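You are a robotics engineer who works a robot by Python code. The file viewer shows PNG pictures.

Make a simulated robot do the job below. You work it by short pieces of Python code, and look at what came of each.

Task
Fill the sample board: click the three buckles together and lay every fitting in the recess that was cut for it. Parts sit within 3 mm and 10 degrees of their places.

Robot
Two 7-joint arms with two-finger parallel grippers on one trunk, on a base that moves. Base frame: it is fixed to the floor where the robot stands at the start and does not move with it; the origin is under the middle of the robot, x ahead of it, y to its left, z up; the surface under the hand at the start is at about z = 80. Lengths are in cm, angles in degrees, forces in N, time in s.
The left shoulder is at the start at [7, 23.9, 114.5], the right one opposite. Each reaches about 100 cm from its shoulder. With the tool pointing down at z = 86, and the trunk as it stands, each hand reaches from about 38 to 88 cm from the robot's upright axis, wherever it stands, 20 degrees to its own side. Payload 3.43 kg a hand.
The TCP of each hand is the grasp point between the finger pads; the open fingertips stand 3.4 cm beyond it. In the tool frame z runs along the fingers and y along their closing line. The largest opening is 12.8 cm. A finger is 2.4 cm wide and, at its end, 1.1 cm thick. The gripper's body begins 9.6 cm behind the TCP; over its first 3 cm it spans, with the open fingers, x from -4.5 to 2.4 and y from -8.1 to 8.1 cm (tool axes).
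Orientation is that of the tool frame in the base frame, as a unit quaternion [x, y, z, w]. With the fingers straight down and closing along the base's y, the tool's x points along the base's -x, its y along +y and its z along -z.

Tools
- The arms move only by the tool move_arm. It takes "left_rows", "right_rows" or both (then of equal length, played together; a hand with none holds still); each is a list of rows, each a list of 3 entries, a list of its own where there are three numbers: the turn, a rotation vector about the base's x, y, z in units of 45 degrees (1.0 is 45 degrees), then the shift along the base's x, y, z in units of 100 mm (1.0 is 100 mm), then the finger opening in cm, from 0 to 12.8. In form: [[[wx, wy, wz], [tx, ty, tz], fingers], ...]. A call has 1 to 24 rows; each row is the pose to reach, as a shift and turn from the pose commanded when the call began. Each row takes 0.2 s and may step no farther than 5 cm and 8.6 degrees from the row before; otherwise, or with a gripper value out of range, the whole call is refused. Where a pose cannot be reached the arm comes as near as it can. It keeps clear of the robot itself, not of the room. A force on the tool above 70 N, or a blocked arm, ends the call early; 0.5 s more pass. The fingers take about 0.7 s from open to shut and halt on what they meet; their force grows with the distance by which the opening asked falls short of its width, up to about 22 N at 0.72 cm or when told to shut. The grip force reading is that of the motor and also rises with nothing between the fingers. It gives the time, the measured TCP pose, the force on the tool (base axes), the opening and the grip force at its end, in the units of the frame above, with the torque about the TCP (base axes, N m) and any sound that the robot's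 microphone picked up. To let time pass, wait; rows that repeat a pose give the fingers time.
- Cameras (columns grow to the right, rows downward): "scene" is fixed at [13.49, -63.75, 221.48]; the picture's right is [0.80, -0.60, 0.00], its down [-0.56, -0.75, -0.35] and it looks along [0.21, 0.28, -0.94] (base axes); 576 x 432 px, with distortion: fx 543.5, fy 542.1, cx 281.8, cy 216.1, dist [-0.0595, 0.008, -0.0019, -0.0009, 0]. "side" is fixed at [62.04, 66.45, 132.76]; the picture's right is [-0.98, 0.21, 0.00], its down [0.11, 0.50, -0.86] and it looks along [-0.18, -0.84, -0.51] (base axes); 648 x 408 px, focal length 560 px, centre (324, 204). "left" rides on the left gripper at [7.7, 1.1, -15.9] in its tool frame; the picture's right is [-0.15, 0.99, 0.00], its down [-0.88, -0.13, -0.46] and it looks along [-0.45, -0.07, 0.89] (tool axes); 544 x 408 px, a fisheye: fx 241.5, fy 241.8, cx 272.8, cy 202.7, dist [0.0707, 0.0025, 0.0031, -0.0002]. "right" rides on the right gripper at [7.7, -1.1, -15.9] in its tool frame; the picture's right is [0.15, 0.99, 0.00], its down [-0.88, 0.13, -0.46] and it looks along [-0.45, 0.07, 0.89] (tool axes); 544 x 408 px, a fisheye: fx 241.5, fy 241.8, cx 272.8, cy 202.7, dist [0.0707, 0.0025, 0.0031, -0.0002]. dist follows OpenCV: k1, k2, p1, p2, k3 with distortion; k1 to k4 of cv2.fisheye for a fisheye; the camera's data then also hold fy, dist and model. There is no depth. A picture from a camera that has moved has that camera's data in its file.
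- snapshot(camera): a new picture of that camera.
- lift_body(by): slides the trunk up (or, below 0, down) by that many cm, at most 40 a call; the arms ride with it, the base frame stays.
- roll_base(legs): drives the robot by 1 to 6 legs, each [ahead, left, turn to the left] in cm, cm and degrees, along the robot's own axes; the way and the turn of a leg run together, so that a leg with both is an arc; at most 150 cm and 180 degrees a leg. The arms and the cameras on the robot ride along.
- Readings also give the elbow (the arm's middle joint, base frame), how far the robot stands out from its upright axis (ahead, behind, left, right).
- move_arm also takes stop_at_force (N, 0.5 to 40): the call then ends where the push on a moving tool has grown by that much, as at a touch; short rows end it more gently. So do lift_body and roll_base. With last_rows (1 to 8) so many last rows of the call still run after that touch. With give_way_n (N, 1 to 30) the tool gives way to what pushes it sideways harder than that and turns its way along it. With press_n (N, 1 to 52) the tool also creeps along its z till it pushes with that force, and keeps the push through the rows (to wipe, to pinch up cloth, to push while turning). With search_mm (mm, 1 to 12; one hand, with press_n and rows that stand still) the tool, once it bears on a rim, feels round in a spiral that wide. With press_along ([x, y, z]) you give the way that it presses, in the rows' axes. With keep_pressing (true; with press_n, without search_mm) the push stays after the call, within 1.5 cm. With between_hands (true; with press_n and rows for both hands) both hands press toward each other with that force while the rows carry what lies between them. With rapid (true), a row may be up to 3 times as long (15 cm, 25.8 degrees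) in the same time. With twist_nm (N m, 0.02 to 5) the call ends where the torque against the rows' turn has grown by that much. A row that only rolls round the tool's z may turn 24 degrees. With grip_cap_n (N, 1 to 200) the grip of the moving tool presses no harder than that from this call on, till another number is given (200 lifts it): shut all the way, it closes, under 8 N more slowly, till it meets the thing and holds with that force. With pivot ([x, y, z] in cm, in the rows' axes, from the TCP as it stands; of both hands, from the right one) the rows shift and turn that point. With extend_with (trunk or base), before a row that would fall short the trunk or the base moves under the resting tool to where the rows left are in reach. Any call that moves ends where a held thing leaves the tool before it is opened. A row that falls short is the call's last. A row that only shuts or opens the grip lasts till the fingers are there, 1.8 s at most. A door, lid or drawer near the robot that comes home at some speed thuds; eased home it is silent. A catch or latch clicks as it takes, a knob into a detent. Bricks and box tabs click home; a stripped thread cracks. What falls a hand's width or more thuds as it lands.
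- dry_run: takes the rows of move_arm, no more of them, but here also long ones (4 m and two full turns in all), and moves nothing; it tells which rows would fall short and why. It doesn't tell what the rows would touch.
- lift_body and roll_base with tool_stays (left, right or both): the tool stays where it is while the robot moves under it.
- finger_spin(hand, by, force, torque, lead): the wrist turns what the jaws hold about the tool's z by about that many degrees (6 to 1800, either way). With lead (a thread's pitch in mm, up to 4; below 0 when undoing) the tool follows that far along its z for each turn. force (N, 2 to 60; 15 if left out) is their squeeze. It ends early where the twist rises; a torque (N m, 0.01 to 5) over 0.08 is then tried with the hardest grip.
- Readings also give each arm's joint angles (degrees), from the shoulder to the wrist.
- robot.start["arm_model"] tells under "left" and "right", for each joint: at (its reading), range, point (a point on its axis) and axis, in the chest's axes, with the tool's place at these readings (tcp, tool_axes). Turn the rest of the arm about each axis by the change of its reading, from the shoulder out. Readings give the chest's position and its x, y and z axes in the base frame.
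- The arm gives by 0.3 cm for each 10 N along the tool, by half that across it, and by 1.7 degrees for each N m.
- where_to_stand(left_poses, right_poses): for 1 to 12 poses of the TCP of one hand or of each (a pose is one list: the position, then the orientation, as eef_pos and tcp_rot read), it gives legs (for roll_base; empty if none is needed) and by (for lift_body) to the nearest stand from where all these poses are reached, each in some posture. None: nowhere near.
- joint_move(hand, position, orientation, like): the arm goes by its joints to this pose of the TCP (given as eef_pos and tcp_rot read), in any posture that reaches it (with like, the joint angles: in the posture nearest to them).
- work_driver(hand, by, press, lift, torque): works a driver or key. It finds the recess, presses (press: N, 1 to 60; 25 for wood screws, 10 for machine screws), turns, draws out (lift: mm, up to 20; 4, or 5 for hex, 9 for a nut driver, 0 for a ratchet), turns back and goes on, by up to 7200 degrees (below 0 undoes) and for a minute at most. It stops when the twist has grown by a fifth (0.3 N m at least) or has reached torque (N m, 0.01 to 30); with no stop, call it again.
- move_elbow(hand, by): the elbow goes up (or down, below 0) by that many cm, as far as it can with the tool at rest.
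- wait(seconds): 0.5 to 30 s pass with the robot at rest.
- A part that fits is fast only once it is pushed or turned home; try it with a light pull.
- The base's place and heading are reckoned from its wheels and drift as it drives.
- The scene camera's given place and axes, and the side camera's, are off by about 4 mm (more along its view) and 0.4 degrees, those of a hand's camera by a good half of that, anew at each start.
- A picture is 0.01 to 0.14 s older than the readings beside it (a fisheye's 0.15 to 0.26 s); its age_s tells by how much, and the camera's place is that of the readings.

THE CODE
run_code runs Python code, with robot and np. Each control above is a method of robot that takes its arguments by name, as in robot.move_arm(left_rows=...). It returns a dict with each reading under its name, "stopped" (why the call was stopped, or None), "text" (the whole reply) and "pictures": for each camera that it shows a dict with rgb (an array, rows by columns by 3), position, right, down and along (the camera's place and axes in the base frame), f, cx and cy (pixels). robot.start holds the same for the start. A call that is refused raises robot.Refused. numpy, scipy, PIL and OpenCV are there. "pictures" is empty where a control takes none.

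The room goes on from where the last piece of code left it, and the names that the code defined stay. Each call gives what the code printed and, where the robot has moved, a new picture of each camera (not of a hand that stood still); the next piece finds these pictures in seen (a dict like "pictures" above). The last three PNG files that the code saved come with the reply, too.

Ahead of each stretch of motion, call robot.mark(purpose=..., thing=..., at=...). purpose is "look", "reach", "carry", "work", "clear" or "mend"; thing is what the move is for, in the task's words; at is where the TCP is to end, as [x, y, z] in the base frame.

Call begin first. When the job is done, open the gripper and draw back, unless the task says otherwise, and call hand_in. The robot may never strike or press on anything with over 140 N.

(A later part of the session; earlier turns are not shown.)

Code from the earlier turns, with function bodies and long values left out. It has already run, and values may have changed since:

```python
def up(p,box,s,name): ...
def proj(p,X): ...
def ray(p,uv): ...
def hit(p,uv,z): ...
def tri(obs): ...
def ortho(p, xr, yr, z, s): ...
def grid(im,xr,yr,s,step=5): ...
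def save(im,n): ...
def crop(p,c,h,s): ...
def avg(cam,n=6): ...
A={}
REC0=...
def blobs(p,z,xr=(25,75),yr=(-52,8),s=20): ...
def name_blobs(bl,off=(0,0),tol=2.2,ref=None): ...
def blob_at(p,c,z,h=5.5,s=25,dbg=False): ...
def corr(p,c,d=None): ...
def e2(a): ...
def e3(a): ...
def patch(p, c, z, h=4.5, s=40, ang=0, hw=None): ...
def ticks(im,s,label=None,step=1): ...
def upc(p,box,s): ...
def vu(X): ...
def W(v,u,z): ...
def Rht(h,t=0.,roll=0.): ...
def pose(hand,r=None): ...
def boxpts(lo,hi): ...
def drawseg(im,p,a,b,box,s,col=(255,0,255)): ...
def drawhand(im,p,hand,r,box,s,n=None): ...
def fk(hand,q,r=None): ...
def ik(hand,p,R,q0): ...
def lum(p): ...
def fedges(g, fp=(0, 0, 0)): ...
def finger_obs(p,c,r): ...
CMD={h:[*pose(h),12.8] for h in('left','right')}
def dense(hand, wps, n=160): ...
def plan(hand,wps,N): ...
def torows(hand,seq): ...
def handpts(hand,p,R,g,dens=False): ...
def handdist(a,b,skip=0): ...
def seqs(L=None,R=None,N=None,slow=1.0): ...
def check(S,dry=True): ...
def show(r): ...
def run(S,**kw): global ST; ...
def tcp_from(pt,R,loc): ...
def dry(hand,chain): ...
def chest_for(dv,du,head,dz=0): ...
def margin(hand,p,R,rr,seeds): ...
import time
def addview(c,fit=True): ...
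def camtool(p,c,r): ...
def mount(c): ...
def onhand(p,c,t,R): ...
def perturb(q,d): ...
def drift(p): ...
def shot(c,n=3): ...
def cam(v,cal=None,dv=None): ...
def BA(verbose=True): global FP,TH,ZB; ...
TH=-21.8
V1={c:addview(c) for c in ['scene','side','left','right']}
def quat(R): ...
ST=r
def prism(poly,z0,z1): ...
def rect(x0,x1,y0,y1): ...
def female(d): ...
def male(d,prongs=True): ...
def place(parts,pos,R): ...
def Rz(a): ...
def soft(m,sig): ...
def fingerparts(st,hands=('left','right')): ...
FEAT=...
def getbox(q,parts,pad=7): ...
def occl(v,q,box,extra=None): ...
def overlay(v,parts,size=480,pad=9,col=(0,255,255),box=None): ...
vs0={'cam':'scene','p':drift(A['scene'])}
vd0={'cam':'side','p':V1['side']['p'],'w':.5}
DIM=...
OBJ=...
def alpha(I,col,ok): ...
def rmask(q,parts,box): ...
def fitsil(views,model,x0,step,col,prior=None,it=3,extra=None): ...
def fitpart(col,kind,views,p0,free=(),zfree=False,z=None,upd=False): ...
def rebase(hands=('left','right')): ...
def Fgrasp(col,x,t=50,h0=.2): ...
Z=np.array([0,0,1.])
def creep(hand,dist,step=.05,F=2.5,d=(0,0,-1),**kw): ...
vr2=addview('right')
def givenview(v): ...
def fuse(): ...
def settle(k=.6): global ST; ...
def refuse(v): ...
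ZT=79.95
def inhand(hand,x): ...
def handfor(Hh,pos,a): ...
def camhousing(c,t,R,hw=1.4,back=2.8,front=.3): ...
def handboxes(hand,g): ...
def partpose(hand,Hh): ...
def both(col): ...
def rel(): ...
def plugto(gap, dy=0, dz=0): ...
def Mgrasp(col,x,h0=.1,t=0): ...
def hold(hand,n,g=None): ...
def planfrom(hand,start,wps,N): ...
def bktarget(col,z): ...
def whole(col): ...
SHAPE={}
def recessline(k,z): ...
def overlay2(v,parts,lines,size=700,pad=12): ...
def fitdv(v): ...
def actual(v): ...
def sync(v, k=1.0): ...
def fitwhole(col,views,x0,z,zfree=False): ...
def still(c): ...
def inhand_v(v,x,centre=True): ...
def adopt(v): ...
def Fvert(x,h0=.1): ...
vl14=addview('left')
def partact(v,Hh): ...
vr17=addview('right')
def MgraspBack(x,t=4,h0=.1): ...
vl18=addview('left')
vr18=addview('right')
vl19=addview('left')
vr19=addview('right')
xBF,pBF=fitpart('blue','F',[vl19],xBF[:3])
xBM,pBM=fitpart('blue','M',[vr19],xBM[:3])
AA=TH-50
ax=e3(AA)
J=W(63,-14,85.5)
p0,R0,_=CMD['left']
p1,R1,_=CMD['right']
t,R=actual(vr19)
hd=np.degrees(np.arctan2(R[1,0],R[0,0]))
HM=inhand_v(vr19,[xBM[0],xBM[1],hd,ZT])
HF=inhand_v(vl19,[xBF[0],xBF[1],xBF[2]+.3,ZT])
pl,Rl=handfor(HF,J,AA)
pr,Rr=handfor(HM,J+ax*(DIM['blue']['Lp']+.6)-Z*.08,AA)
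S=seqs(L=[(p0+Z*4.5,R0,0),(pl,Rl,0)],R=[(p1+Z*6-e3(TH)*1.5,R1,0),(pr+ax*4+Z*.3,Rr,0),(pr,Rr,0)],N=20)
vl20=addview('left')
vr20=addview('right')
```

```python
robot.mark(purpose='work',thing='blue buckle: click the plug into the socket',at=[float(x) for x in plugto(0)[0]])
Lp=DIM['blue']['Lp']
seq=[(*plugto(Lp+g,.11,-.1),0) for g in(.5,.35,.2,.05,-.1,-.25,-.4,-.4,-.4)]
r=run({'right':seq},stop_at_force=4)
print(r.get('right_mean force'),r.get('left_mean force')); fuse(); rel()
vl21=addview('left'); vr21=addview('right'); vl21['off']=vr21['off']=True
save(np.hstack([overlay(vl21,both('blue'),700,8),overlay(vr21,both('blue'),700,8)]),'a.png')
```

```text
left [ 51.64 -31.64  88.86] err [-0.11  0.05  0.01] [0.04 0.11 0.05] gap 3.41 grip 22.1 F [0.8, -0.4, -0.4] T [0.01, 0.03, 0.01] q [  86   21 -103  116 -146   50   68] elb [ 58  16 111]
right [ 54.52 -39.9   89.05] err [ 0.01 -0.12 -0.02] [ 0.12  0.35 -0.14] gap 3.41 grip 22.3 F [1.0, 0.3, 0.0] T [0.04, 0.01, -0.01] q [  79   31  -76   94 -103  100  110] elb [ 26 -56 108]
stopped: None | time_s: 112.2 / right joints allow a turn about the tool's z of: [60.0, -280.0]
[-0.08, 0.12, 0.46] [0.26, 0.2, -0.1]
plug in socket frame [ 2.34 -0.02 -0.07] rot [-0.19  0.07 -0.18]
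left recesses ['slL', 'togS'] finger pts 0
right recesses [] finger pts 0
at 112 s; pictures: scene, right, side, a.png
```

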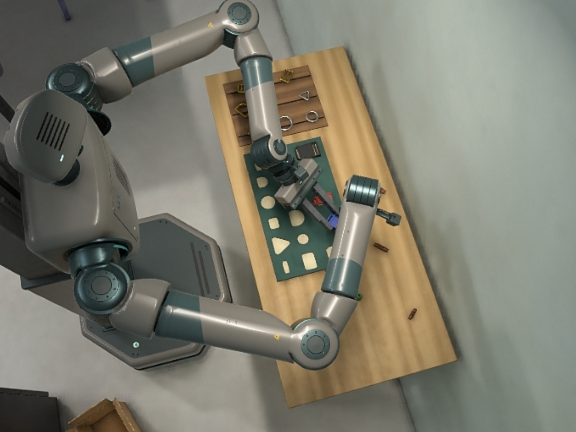

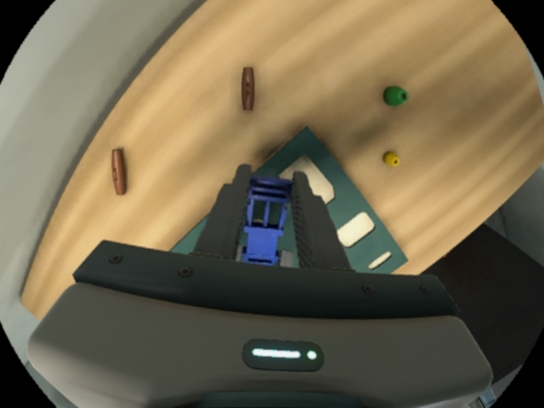

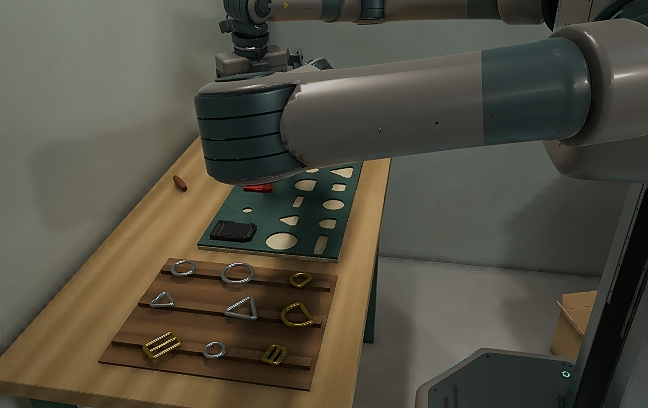

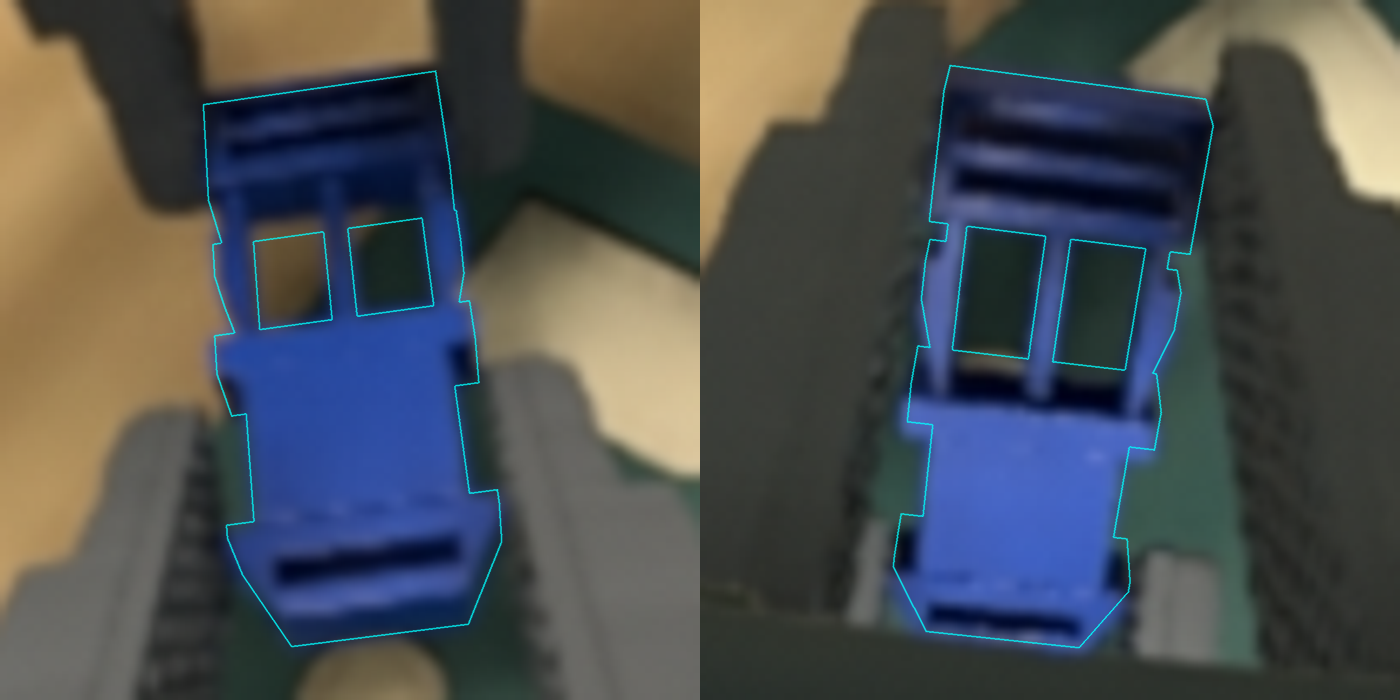

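```python
p,R,_=CMD['right']
r=run({'right':[(p-ax*d,R,0) for d in np.linspace(0,2.8,16)[1:]]},stop_at_force=20)
fuse(); rel(); Fa=np.dot(r['right_contact_force'],ax); print('push',Fa)
if 'snap' in r['text'] and not r['stopped']:
    p,R,_=CMD['right']; dp=Fa/12+.4
    robot.mark(purpose='work',thing='blue buckle: light pull to check the click',at=[float(x) for x in p+ax*dp])
    r=run({'right':[(p+ax*dp*d,R,0) for d in(.25,.55,.8,1,1,1)]})
    print(r.get('right_mean force'),r.get('left_mean force')); fuse(); rel()
vl21=addview('left'); vr21=addview('right'); vl21['off']=vr21['off']=True
save(np.hstack([overlay(vl21,both('blue'),700,8),overlay(vr21,both('blue'),700,8)]),'a.png')
```

```text
left [ 51.69 -31.49  88.75] err [-0.06  0.2  -0.1 ] [ 0.22  0.1  -0.02] gap 3.41 grip 21.8 F [-3.0, 4.8, -2.2] T [0.06, 0.07, -0.04] q [  86   21 -103  116 -146   50   68] elb [ 58  16 112]
right [ 53.61 -37.32  89.16] err [-0.02 -0.2   0.09] [-0.01  0.17 -0.13] gap 3.41 grip 21.7 F [3.5, -4.1, 2.3] T [0.01, -0.01, 0.03] q [  79   30  -76   97 -103  101  115] elb [ 26 -56 108]
stopped: None | time_s: 115.7 / right joints allow a turn about the tool's z of: [60.0, -280.0] / heard: snap
plug in socket frame [-0.24 -0.04  0.08] rot [-0.13 -0.26 -0.01]
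push 4.989360612060532
left [ 51.76 -31.87  88.81] err [ 0.01 -0.18 -0.04] [-0.19 -0.04  0.01] gap 3.41 grip 22.0 F [1.1, -5.3, -0.5] T [0.03, 0.02, -0.07] q [  86   21 -103  116 -146   50   68] elb [ 58  16 111]
right [ 53.79 -37.74  89.19] err [-0.09  0.16  0.12] [ 0.54  0.34 -0.13] gap 3.41 grip 21.6 F [-0.8, 5.3, 0.7] T [0.16, 0.01, 0.03] q [  79   30  -76   96 -102  101  114] elb [ 27 -56 109]
stopped: None | time_s: 116.9 / right joints allow a turn about the tool's z of: [60.0, -280.0]
[-0.5, 4.72, 1.22] [1.05, -4.79, -2.03]
plug in socket frame [-0.16  0.03 -0.04] rot [-0.09  0.64  0.  ]
left recesses ['slL', 'togS'] finger pts 0
right recesses ['slL'] finger pts 0
at 117 s; pictures: scene, right, side, a.png
```

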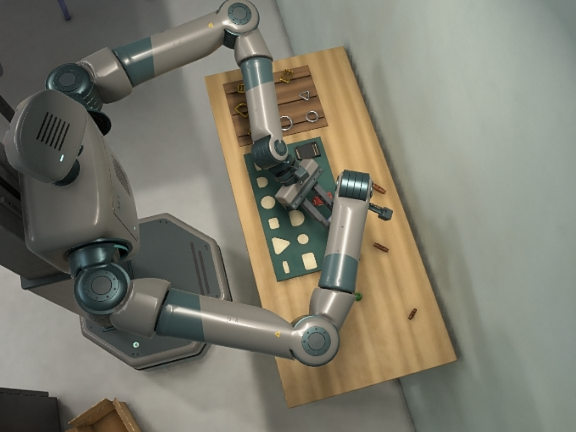

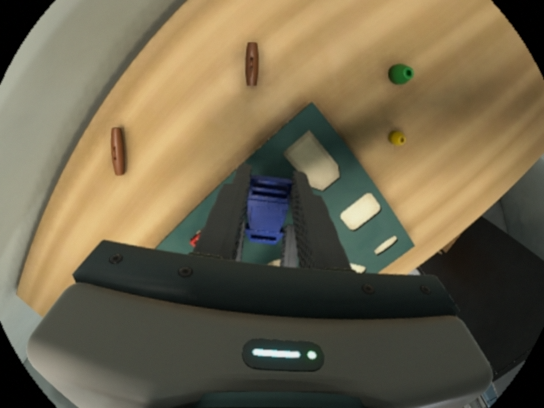

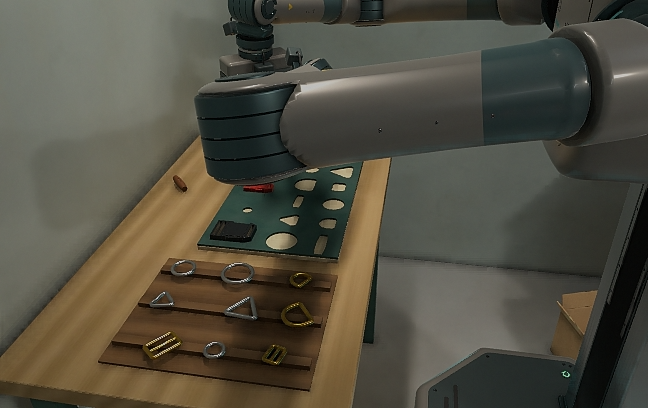

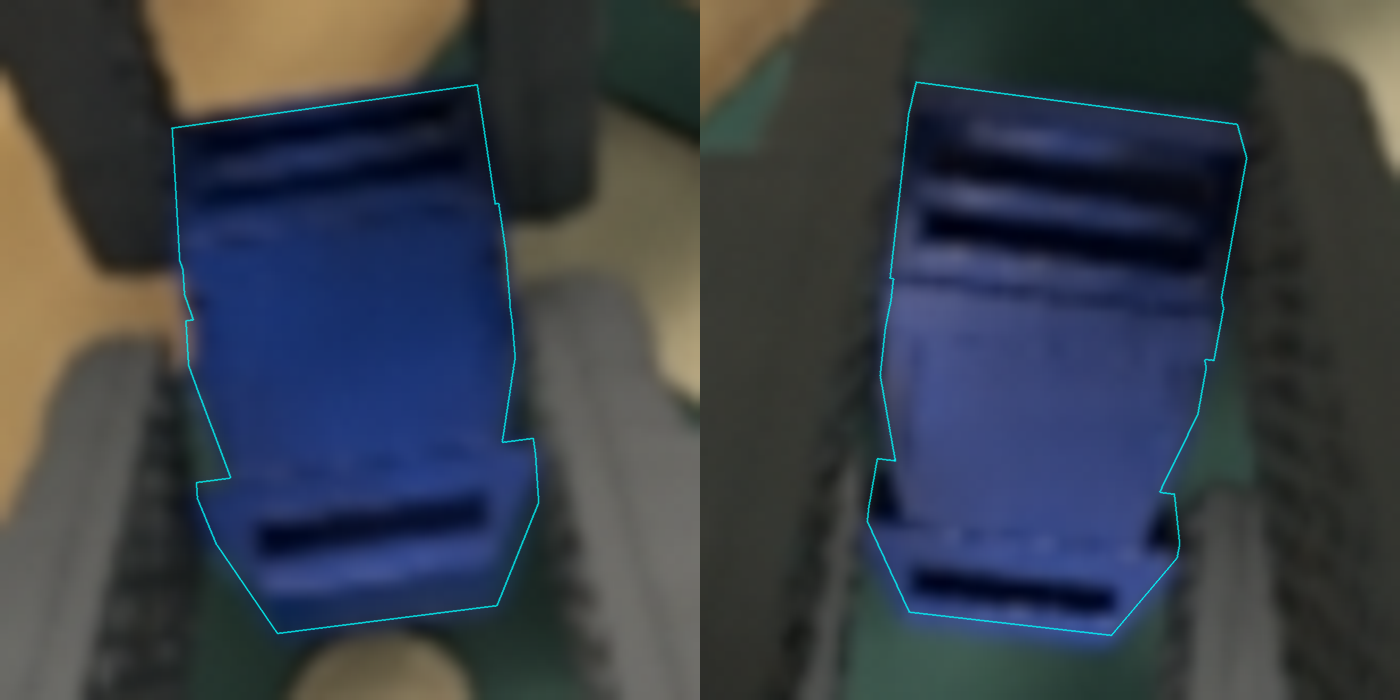

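```python
cen=W(60,29,0)
save(np.hstack([ticks(patch(cam(v),cen,81.4,14,32,TH,11),32,'centre v60 u29') for v in(V1['left'],vl14)]),'a.png')
save(np.hstack([ticks(patch(cam(v),cen,81.4,14,32,TH,11),32,'centre v60 u29') for v in(vs0,vd0)]),'b.png')
ims=[]
for nm,X in[('green',(45.8,-52.6,81)),('yellow',(42.6,-46.8,80.8)),('togL',(70.5,-33,80.7)),('togM',(59.8,-47,80.6)),('togS',(54.3,-65.8,80.5))]:
    ims.append(np.vstack([crop(cam(v),proj(cam(v),np.array(X)),h,150/h) for v,h in[(vr21,28),(vl19,28),(vr18,28),(vd0,14)]]))
save(np.hstack(ims),'c.png')
```

```text
at 117 s; pictures: a.png, b.png, c.png
```

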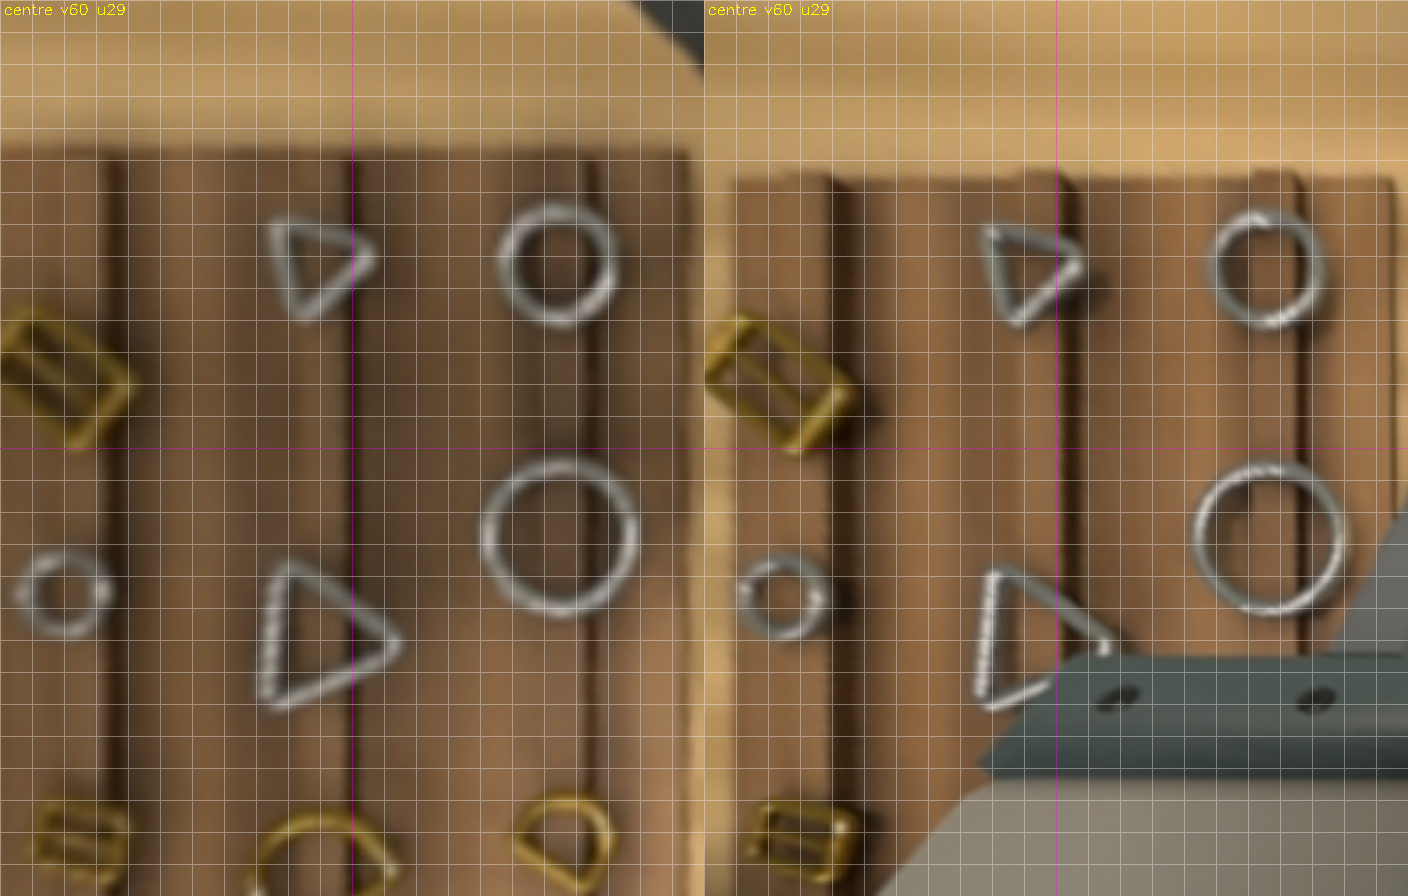

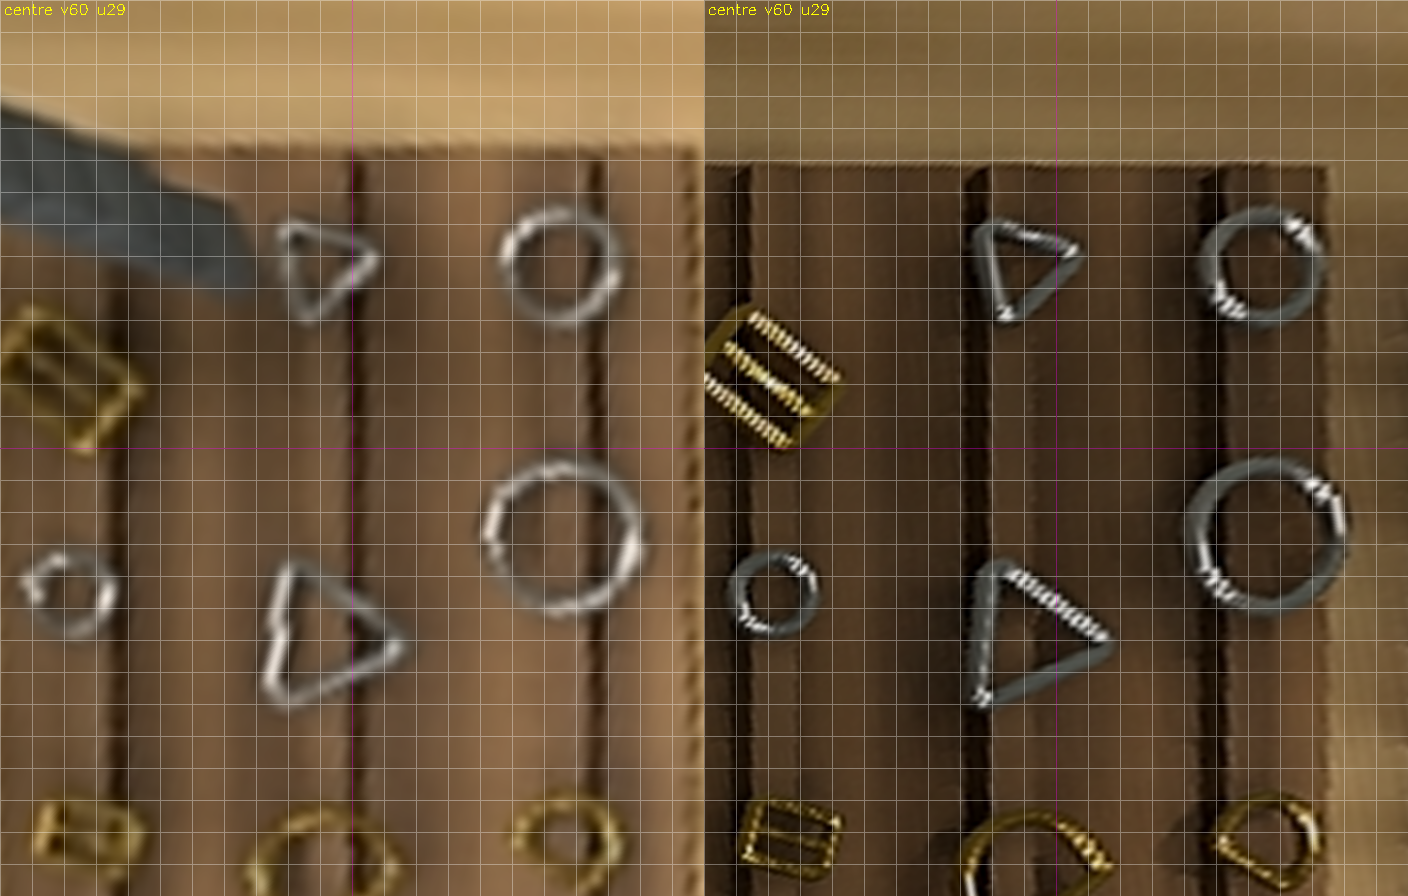

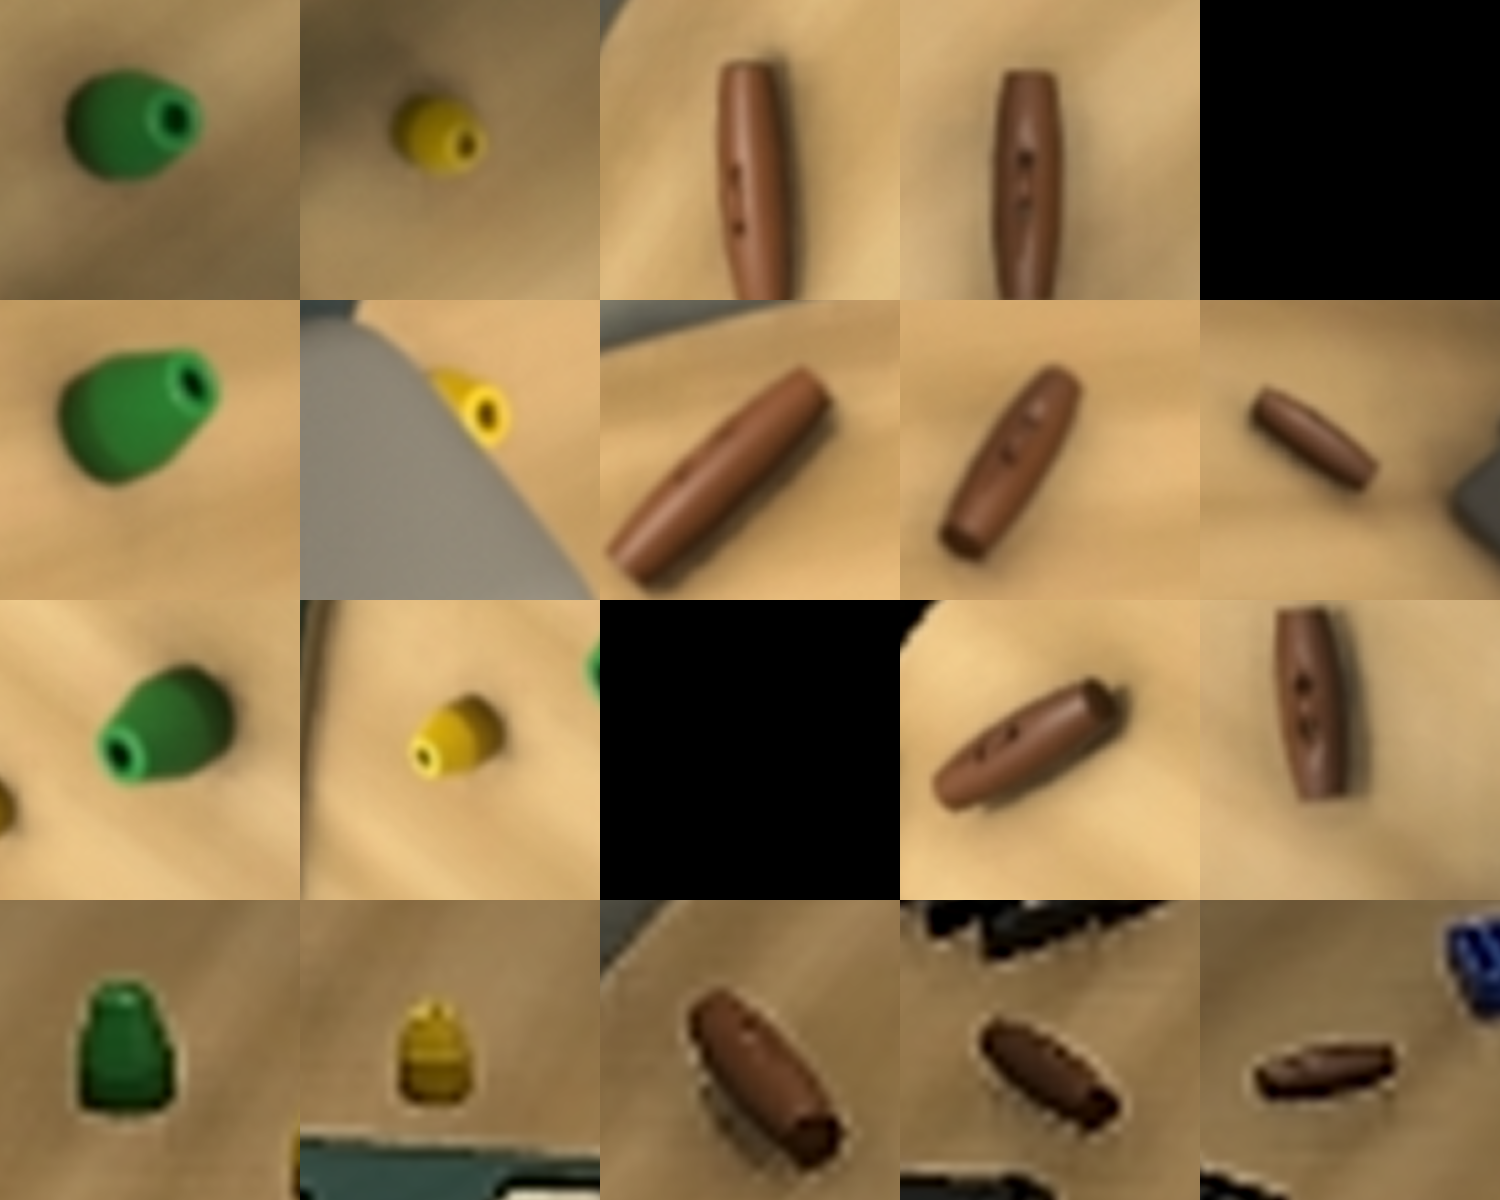

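```python
FEAT.update(green=lambda I:I[...,0]-.35*I[...,1],yellow=lambda I:I[...,2]-.08*I[...,0],brown=lambda I:I[...,1]-.58*I[...,0])
OBJ.update(green=lambda I:I[...,1]>1.05*I[...,0],yellow=lambda I:I[...,2]<.33*I[...,1],brown=lambda I:(I[...,1]<.71*I[...,0]))
def a_silver(I,ok): return np.clip((I[...,2]/(I[...,0]+8)-.54)/.33,0,1)
def a_gold(I,ok): return np.clip(((I[...,1]-I[...,2])/(I[...,0]+15)-.26)/.22,0,1)
CA=np.linspace(0,2*np.pi,20,endpoint=False)
def bell(R,H,hc,rt): return [np.concatenate([np.stack([r*np.cos(CA),r*np.sin(CA),np.full(20,z)],1) for r,z in[(R,0),(R,hc),(rt,H)]])]
def toggle(L,R,re): return [np.concatenate([np.stack([np.full(20,s*L/2),(R-(R-re)*s*s)*np.cos(CA),R+(R-(R-re)*s*s)*np.sin(CA)],1) for s in np.linspace(-1,1,7)])]
_i=np.arange(42)+.5; _ph=np.arccos(1-2*_i/42); _th=np.pi*(1+5**.5)*_i
SPH=np.stack([np.cos(_th)*np.sin(_ph),np.sin(_th)*np.sin(_ph),np.cos(_ph)],1)*1.02
def wire(segs,r): return [np.concatenate([SPH*r+[*a,r],SPH*r+[*b,r]]) for a,b in segs]
def loop(P_): return [(P_[i],P_[(i+1)%len(P_)]) for i in range(len(P_))]
# ring frames: x points from the flat side to the apex (the board's v); origin: middle of the extent along x
def oring(a,b,r): return wire(loop([((a/2-r)*np.cos(t),(a/2-r)*np.sin(t)) for t in np.linspace(0,2*np.pi,16,endpoint=False)]),r)
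def tring(a,b,r): return wire(loop([(a/2-r,0),(-a/2+r,b/2-r),(-a/2+r,-b/2+r)]),r)
def dring(a,b,r):
    q=b/2-r; c=a/2-r-q
    return wire(loop([(c+q*np.cos(t),q*np.sin(t)) for t in np.linspace(-np.pi/2,np.pi/2,9)]+[(-a/2+r,q),(-a/2+r,-q)]),r)
def slider(a,b,r):
    x,y=a/2-r,b/2-r; return wire(loop([(x,y),(-x,y),(-x,-y),(x,-y)])+[((0,y),(0,-y))],r)
ZR=81.18
OB={}
def reg(k,fn,col,dims,v,u,a,z): OB[k]=dict(fn=fn,col=col,dims=list(dims),x=np.array([*W(v,u,0)[:2],TH+a,z]))
reg('oL',oring,a_silver,(4.9,0,.21),57.2,22.4,0,ZR); reg('oM',oring,a_silver,(3.75,0,.21),65.7,22.5,0,ZR); reg('oS',oring,a_silver,(2.75,0,.21),55.4,37.7,0,ZR)
reg('triL',tring,a_silver,(4.2,4.7,.21),53.9,29.7,-95,ZR); reg('triS',tring,a_silver,(3.0,3.3,.21),65.7,29.8,-78,ZR)
reg('dL',dring,a_gold,(3.75,4.5,.21),46.6,30.0,38,ZR); reg('dS',dring,a_gold,(2.7,3.1,.21),47.9,22.3,-32,ZR)
reg('slL',slider,a_gold,(3.0,4.3,.21),62.1,37.9,-38,ZR); reg('slS',slider,a_gold,(2.3,2.8,.21),47.7,37.2,-10,ZR)
def regxy(k,fn,col,dims,x,y,a): OB[k]=dict(fn=fn,col=col,dims=list(dims),x=np.array([x,y,a,ZT]))
regxy('bellL',bell,'green',(1.0,2.4,1.,.55),45.8,-52.4,0); regxy('bellS',bell,'yellow',(.72,1.7,.7,.4),42.7,-46.8,0)
regxy('togL',toggle,'brown',(5.3,.78,.5),70.4,-32.7,107); regxy('togM',toggle,'brown',(4.1,.68,.43),59.9,-46.8,115); regxy('togS',toggle,'brown',(3.1,.57,.37),54.5,-65.6,17)
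def obparts(k,x=None,dims=None):
    o=OB[k]; x=o['x'] if x is None else x
    return place(o['fn'](*(o['dims'] if dims is None else dims)),np.array([x[0],x[1],x[3]]),Rz(x[2]))
def fitob(k,views,fd=(),zfree=False,upd=True,it=3,x0=None):
    o=OB[k]; fd=list(fd); x0=o['x'] if x0 is None else x0
    def model(x):
        d=np.array(o['dims'],float); d[fd]=x[4:]; return obparts(k,x,d)
    rnd=k[0]=='o' or k.startswith('bell')
    x,sd=fitsil(views,model,[*x0]+[o['dims'][i] for i in fd],[.04,.04,1.5,.04]+[.03]*len(fd),o['col'],prior=[9,9,.01 if rnd else 90,.3 if zfree else .002]+[.15]*len(fd),it=it)
    print(k,'vu',np.round(vu(x[:2]),2),'a-TH %.1f z %.2f'%(x[2]-TH,x[3]),'dims',np.round(x[4:],2))
    if upd:
        o['x']=x[:4].copy()
        for i,val in zip(fd,x[4:]): o['dims'][i]=float(val)
    return x
t0=time.time()
vA={'cam':'left','p':onhand(A['left'],'left',*pose('left',robot.start)),'st':{k:x for k,x in robot.start.items() if k!='pictures'}}
for k in ['oL','oM','oS','triL','triS','dL','dS','slL','slS']:
    fitob(k,[V1['left'],vA,vd0],(0,2) if k[0]=='o' else (0,1,2),True)
print(time.time()-t0)
ks=['oL','oM','oS','triL','triS','dL','dS','slL','slS']
save(np.vstack([np.hstack([overlay(v,obparts(k),190,4) for k in ks]) for v in(V1['left'],vA,vd0,vs0)]),'a.png')
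```

```text
oL vu [57.16 22.37] a-TH 0.0 z 81.21 dims [5.01 0.3 ]
oM vu [65.64 22.47] a-TH -0.0 z 81.16 dims [3.74 0.24]
oS vu [55.39 37.77] a-TH 0.0 z 81.22 dims [2.7  0.19]
triL vu [53.91 29.21] a-TH -96.0 z 81.22 dims [4.55 5.07 0.26]
triS vu [65.73 29.55] a-TH -75.9 z 81.20 dims [3.15 3.69 0.2 ]
dL vu [46.75 30.09] a-TH 38.6 z 81.16 dims [3.46 4.16 0.1 ]
dS vu [47.92 22.17] a-TH -37.0 z 81.25 dims [2.41 2.77 0.07]
slL vu [62.13 38.05] a-TH -37.6 z 81.05 dims [2.82 4.12 0.17]
slS vu [47.82 37.29] a-TH -14.9 z 81.20 dims [2.12 2.68 0.16]
3.041478395462036
at 117 s; pictures: a.png
```

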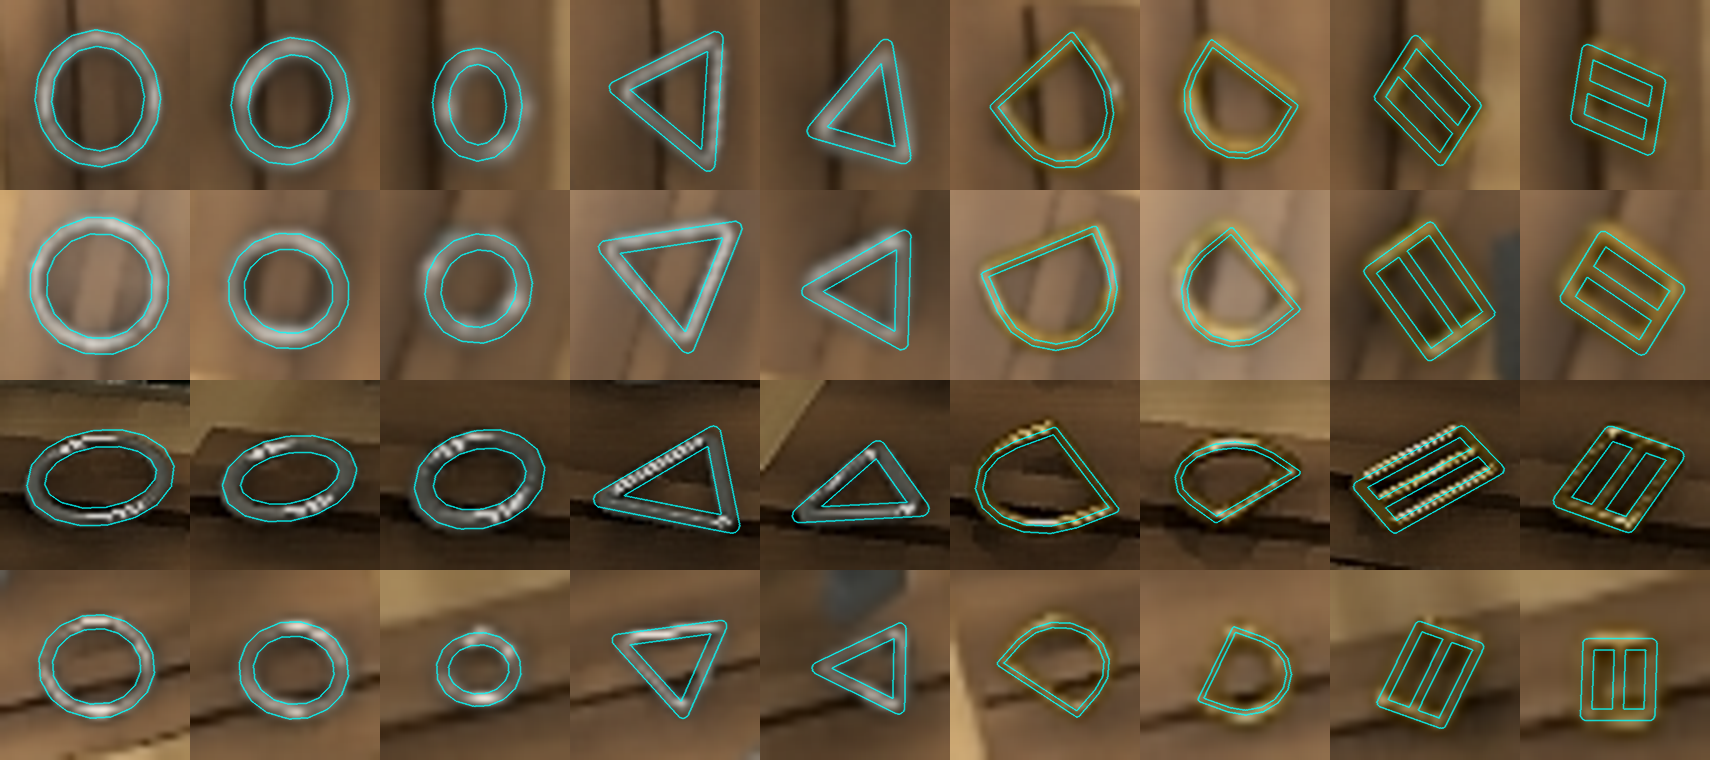

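```python
vv={'bellL':[vr21,vl19,vr18,vd0],'bellS':[vr21,vl20,vr18,vd0],'togL':[vr21,vl19,vr17,vs0],'togM':[vr21,vl19,vr17,vs0],'togS':[vr18,vr2,vl19,vs0]}
for k in vv: fitob(k,vv[k][:3],(0,1,2,3) if k.startswith('bell') else (0,1,2))
save(np.vstack([np.hstack([overlay(vv[k][i],obparts(k),280,5) for k in vv]) for i in range(4)]),'b.png')
for k in REC0:
    s_=SHAPE[k]; print(k,'v %.2f %.2f u %.2f %.2f'%(s_[:,0].min(),s_[:,0].max(),s_[:,1].min(),s_[:,1].max()),'size %.2f x %.2f'%(np.ptp(s_[:,0]),np.ptp(s_[:,1])),np.round(OB[k]['dims'],2) if k in OB else '')
```

```text
bellL vu [ 62.68 -31.97] a-TH 21.8 z 79.95 dims [1.02 2.41 1.06 0.59]
bellS vu [ 57.28 -27.73] a-TH 21.8 z 79.95 dims [0.75 1.78 0.87 0.3 ]
togL vu [77.07 -3.92] a-TH 131.4 z 79.95 dims [5.27 0.79 0.57]
togM vu [ 72.74 -20.68] a-TH 136.9 z 79.95 dims [4.1  0.64 0.46]
togS vu [ 75.14 -40.1 ] a-TH 40.9 z 79.95 dims [3.12 0.57 0.41]
bkL v -3.52 3.42 u -2.36 2.35 size 6.94 x 4.70 
bellS v -0.85 0.85 u -0.88 0.88 size 1.69 x 1.76 [0.75 1.78 0.87 0.3 ]
bkS v -2.87 2.68 u -1.45 1.45 size 5.56 x 2.90 
bellL v -1.17 1.16 u -1.14 1.11 size 2.33 x 2.26 [1.02 2.41 1.06 0.59]
bkM v -3.19 3.01 u -1.77 1.79 size 6.20 x 3.56 
oL v -2.57 2.56 u -2.54 2.57 size 5.13 x 5.12 [5.01 0.   0.3 ]
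triS v -1.33 1.91 u -1.78 1.76 size 3.24 x 3.54 [3.15 3.69 0.2 ]
togM v -0.77 0.78 u -2.23 2.20 size 1.55 x 4.43 [4.1  0.64 0.46]
dL v -1.81 2.17 u -2.36 2.35 size 3.98 x 4.72 [3.46 4.16 0.1 ]
oS v -1.47 1.48 u -1.43 1.43 size 2.95 x 2.86 [2.7  0.   0.19]
slL v -1.66 1.66 u -2.22 2.21 size 3.31 x 4.43 [2.82 4.12 0.17]
togL v -0.82 0.84 u -2.79 2.76 size 1.66 x 5.55 [5.27 0.79 0.57]
dS v -1.34 1.54 u -1.70 1.68 size 2.88 x 3.38 [2.41 2.77 0.07]
oM v -1.93 1.93 u -1.99 1.99 size 3.86 x 3.97 [3.74 0.   0.24]
slS v -1.23 1.23 u -1.54 1.55 size 2.46 x 3.09 [2.12 2.68 0.16]
triL v -1.73 2.70 u -2.37 2.43 size 4.43 x 4.80 [4.55 5.07 0.26]
togS v -0.67 0.67 u -1.62 1.64 size 1.34 x 3.26 [3.12 0.57 0.41]
at 117 s; pictures: b.png
```

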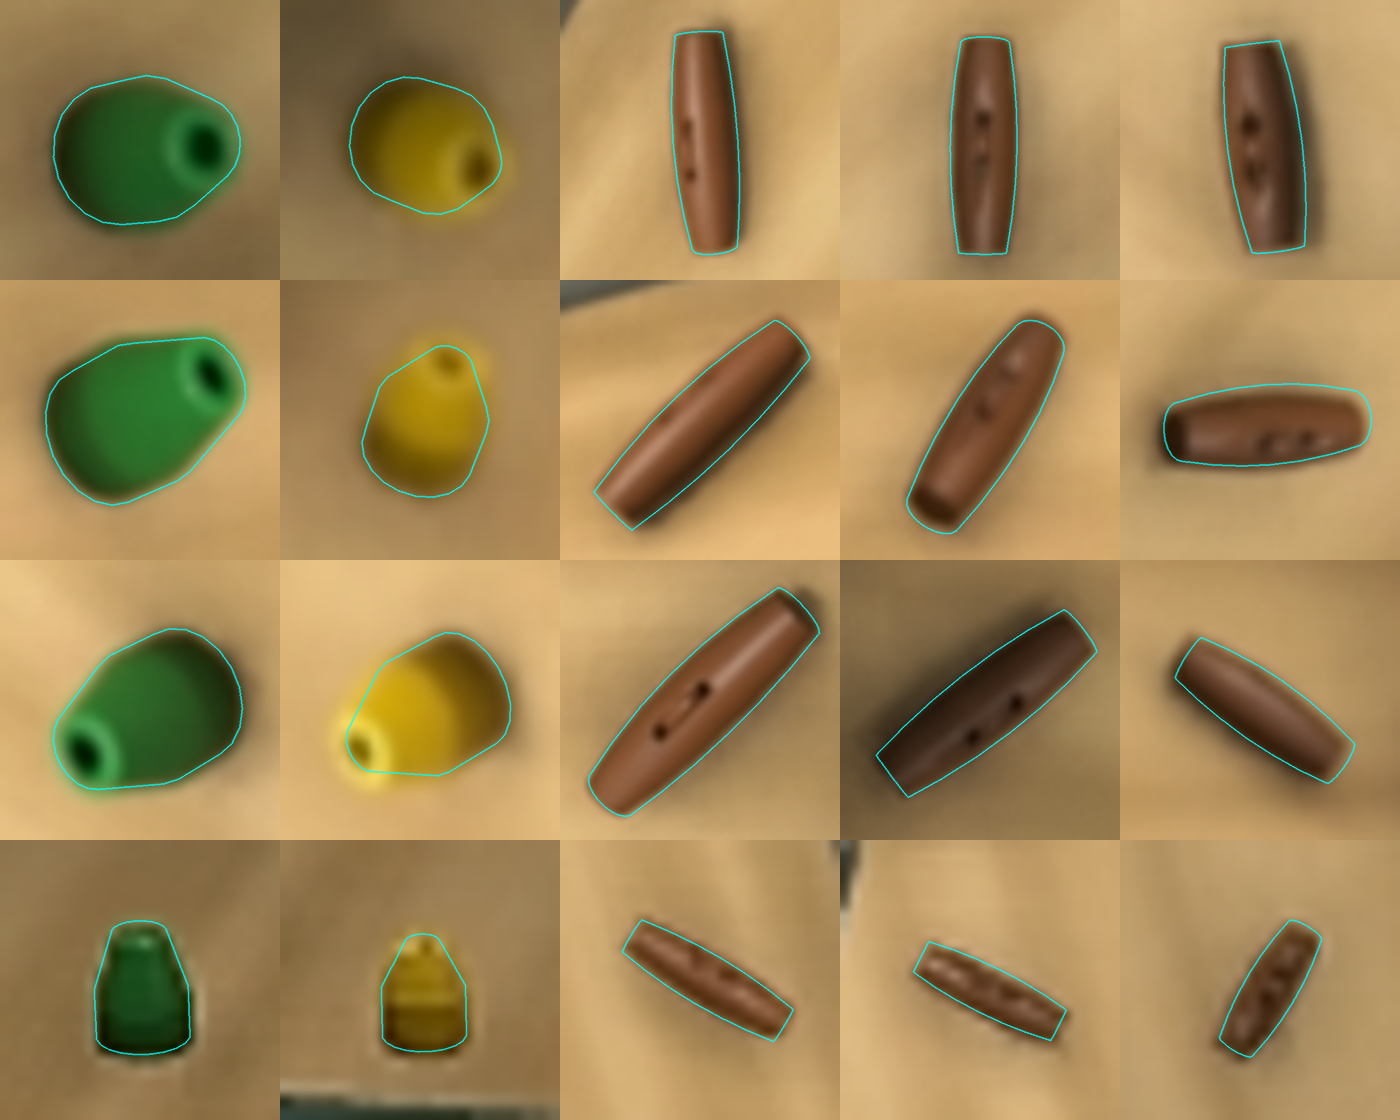

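```python
OB['bellS']['dims']=[.74,1.72,.78,.42]
p,R,_=CMD['right']
def tipat(X,z,h,t=0): R=Rht(h,t); return tcp_from([X[0],X[1],z],R,(0,0,3.4)),R
pr,Rr=tipat(OB['bellL']['x'],ZT+3.2,-60)
first=[(p-ax*.35,R,0),(p-ax*.35,R,5),(p-ax*.35,R,5)]
Sr=first+planfrom('right',first[-1],[(p+ax*4+Z*1.2,R,5),(pr+Z*2,Rr,4),(pr,Rr,3.6)],14)
pl,Rl=handfor(HF,bktarget('blue',82.0),TH)
Sl=hold('left',6)+plan('left',[(pl,Rl,0)],11)
S={'left':Sl,'right':Sr}; check(S); print([round(float(handdist(a,b)),1) for a,b in zip(Sl,Sr)])
```

```text
left rows 17 max v 62.8 min z 82.28 | right rows 17 max v 74.0 min z 83.15 | hands apart 1.7
every row is in reach
[1.7, 2.2, 2.2, 2.4, 2.9, 3.9, 5.1, 6.4, 7.0, 7.6, 8.2, 8.9, 9.5, 9.9, 9.7, 9.0, 8.8]
at 117 s; pictures: scene, side
```

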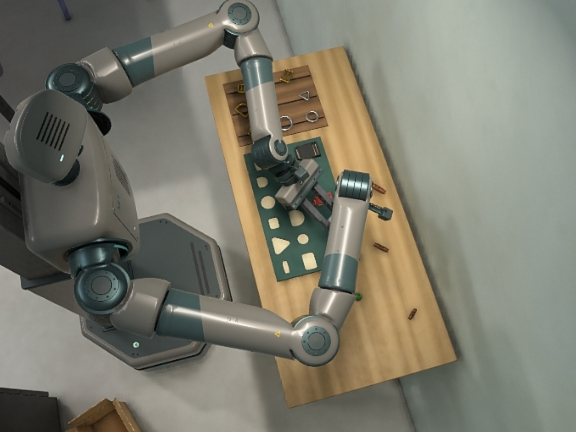

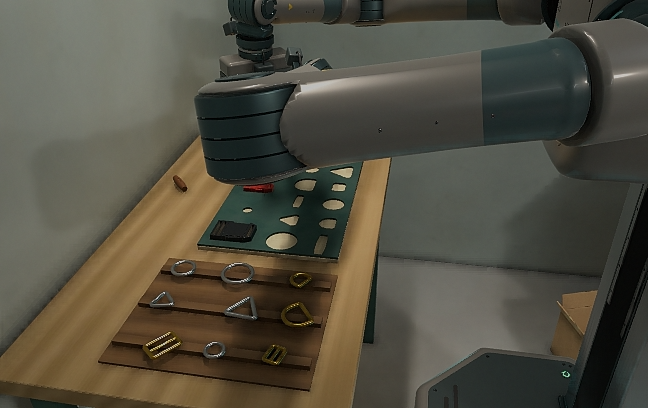

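```python
robot.mark(purpose='carry',thing='blue buckle to its recess (right hand on to the large cord end)',at=[float(x) for x in pl])
r=run(S); settle(); show(ST)
vl22=addview('left'); vr22=addview('right'); print(np.round(fitdv(vl22),2),np.round(fitdv(vr22),2))
a,Ra=partact(vl22,HF); x,pp=fitwhole('blue',[vl22],[a[0],a[1],TH],a[2]); print('model',np.round(vu(a-bktarget('blue',0)),2),a[2])
fitob('bellL',[vr22])
save(np.hstack([overlay2(vl22,place(whole('blue'),a,Ra),[recessline('bkM',80.85)]),overlay(vr22,obparts('bellL'),700,25)]),'a.png')
```

```text
left [ 46.39 -38.87  85.35] err [ 0.02 -0.03 -0.04] [-0.01 -0.04  0.12] gap 3.41 grip 22.1 F [0.1, 0.5, -0.3] T [0.0, 0.0, 0.0] q [  82  -11 -105   99 -146   98  113] elb [ 49  -6 108]
right [ 46.38 -53.17  86.41] err [ 0.02 -0.24 -0.14] [ 0.26 -0.02 -0.26] gap 3.67 grip 0.1 F [0.7, -0.3, 0.4] T [0.02, 0.0, -0.01] q [ 76  49 -76  97 -98  95  85] elb [ 14 -64 108]
stopped: None | time_s: 121.2 / left joints allow a turn about the tool's z of: [310.0, -70.0] / right joints allow a turn about the tool's z of: [90.0, -250.0]
left [ 46.41 -38.94  85.4 ] err [ 0.02 -0.04  0.01] [ 0.01 -0.01  0.02] gap 3.41 grip 21.8 F [0.5, 0.3, -0.7] T [0.01, 0.01, 0.0] q [  82  -11 -105   99 -146   98  113] elb [ 49  -6 108]
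right [ 46.35 -53.07  86.41] err [-0.   -0.06 -0.06] [ 0.04  0.01 -0.07] gap 3.67 grip 0.0 F [0.6, -0.8, 1.0] T [-0.02, 0.04, -0.01] q [ 76  49 -76  97 -98  95  85] elb [ 14 -64 108]
stopped: None | time_s: 121.7
left recesses ['bellL'] finger pts 0
right recesses [] finger pts 0
[-0.07  0.05 -0.03  0.    0.07  0.1 ] [0. 0. 0. 0. 0. 0.]
blue off target v,u [-0.01 -0.03] yaw 0.05 z 81.98
model [-0.01 -0.05] 81.98064193731177
bellL vu [ 62.8  -32.02] a-TH 21.8 z 79.95 dims []
at 122 s; pictures: scene, right, left, side, a.png
```

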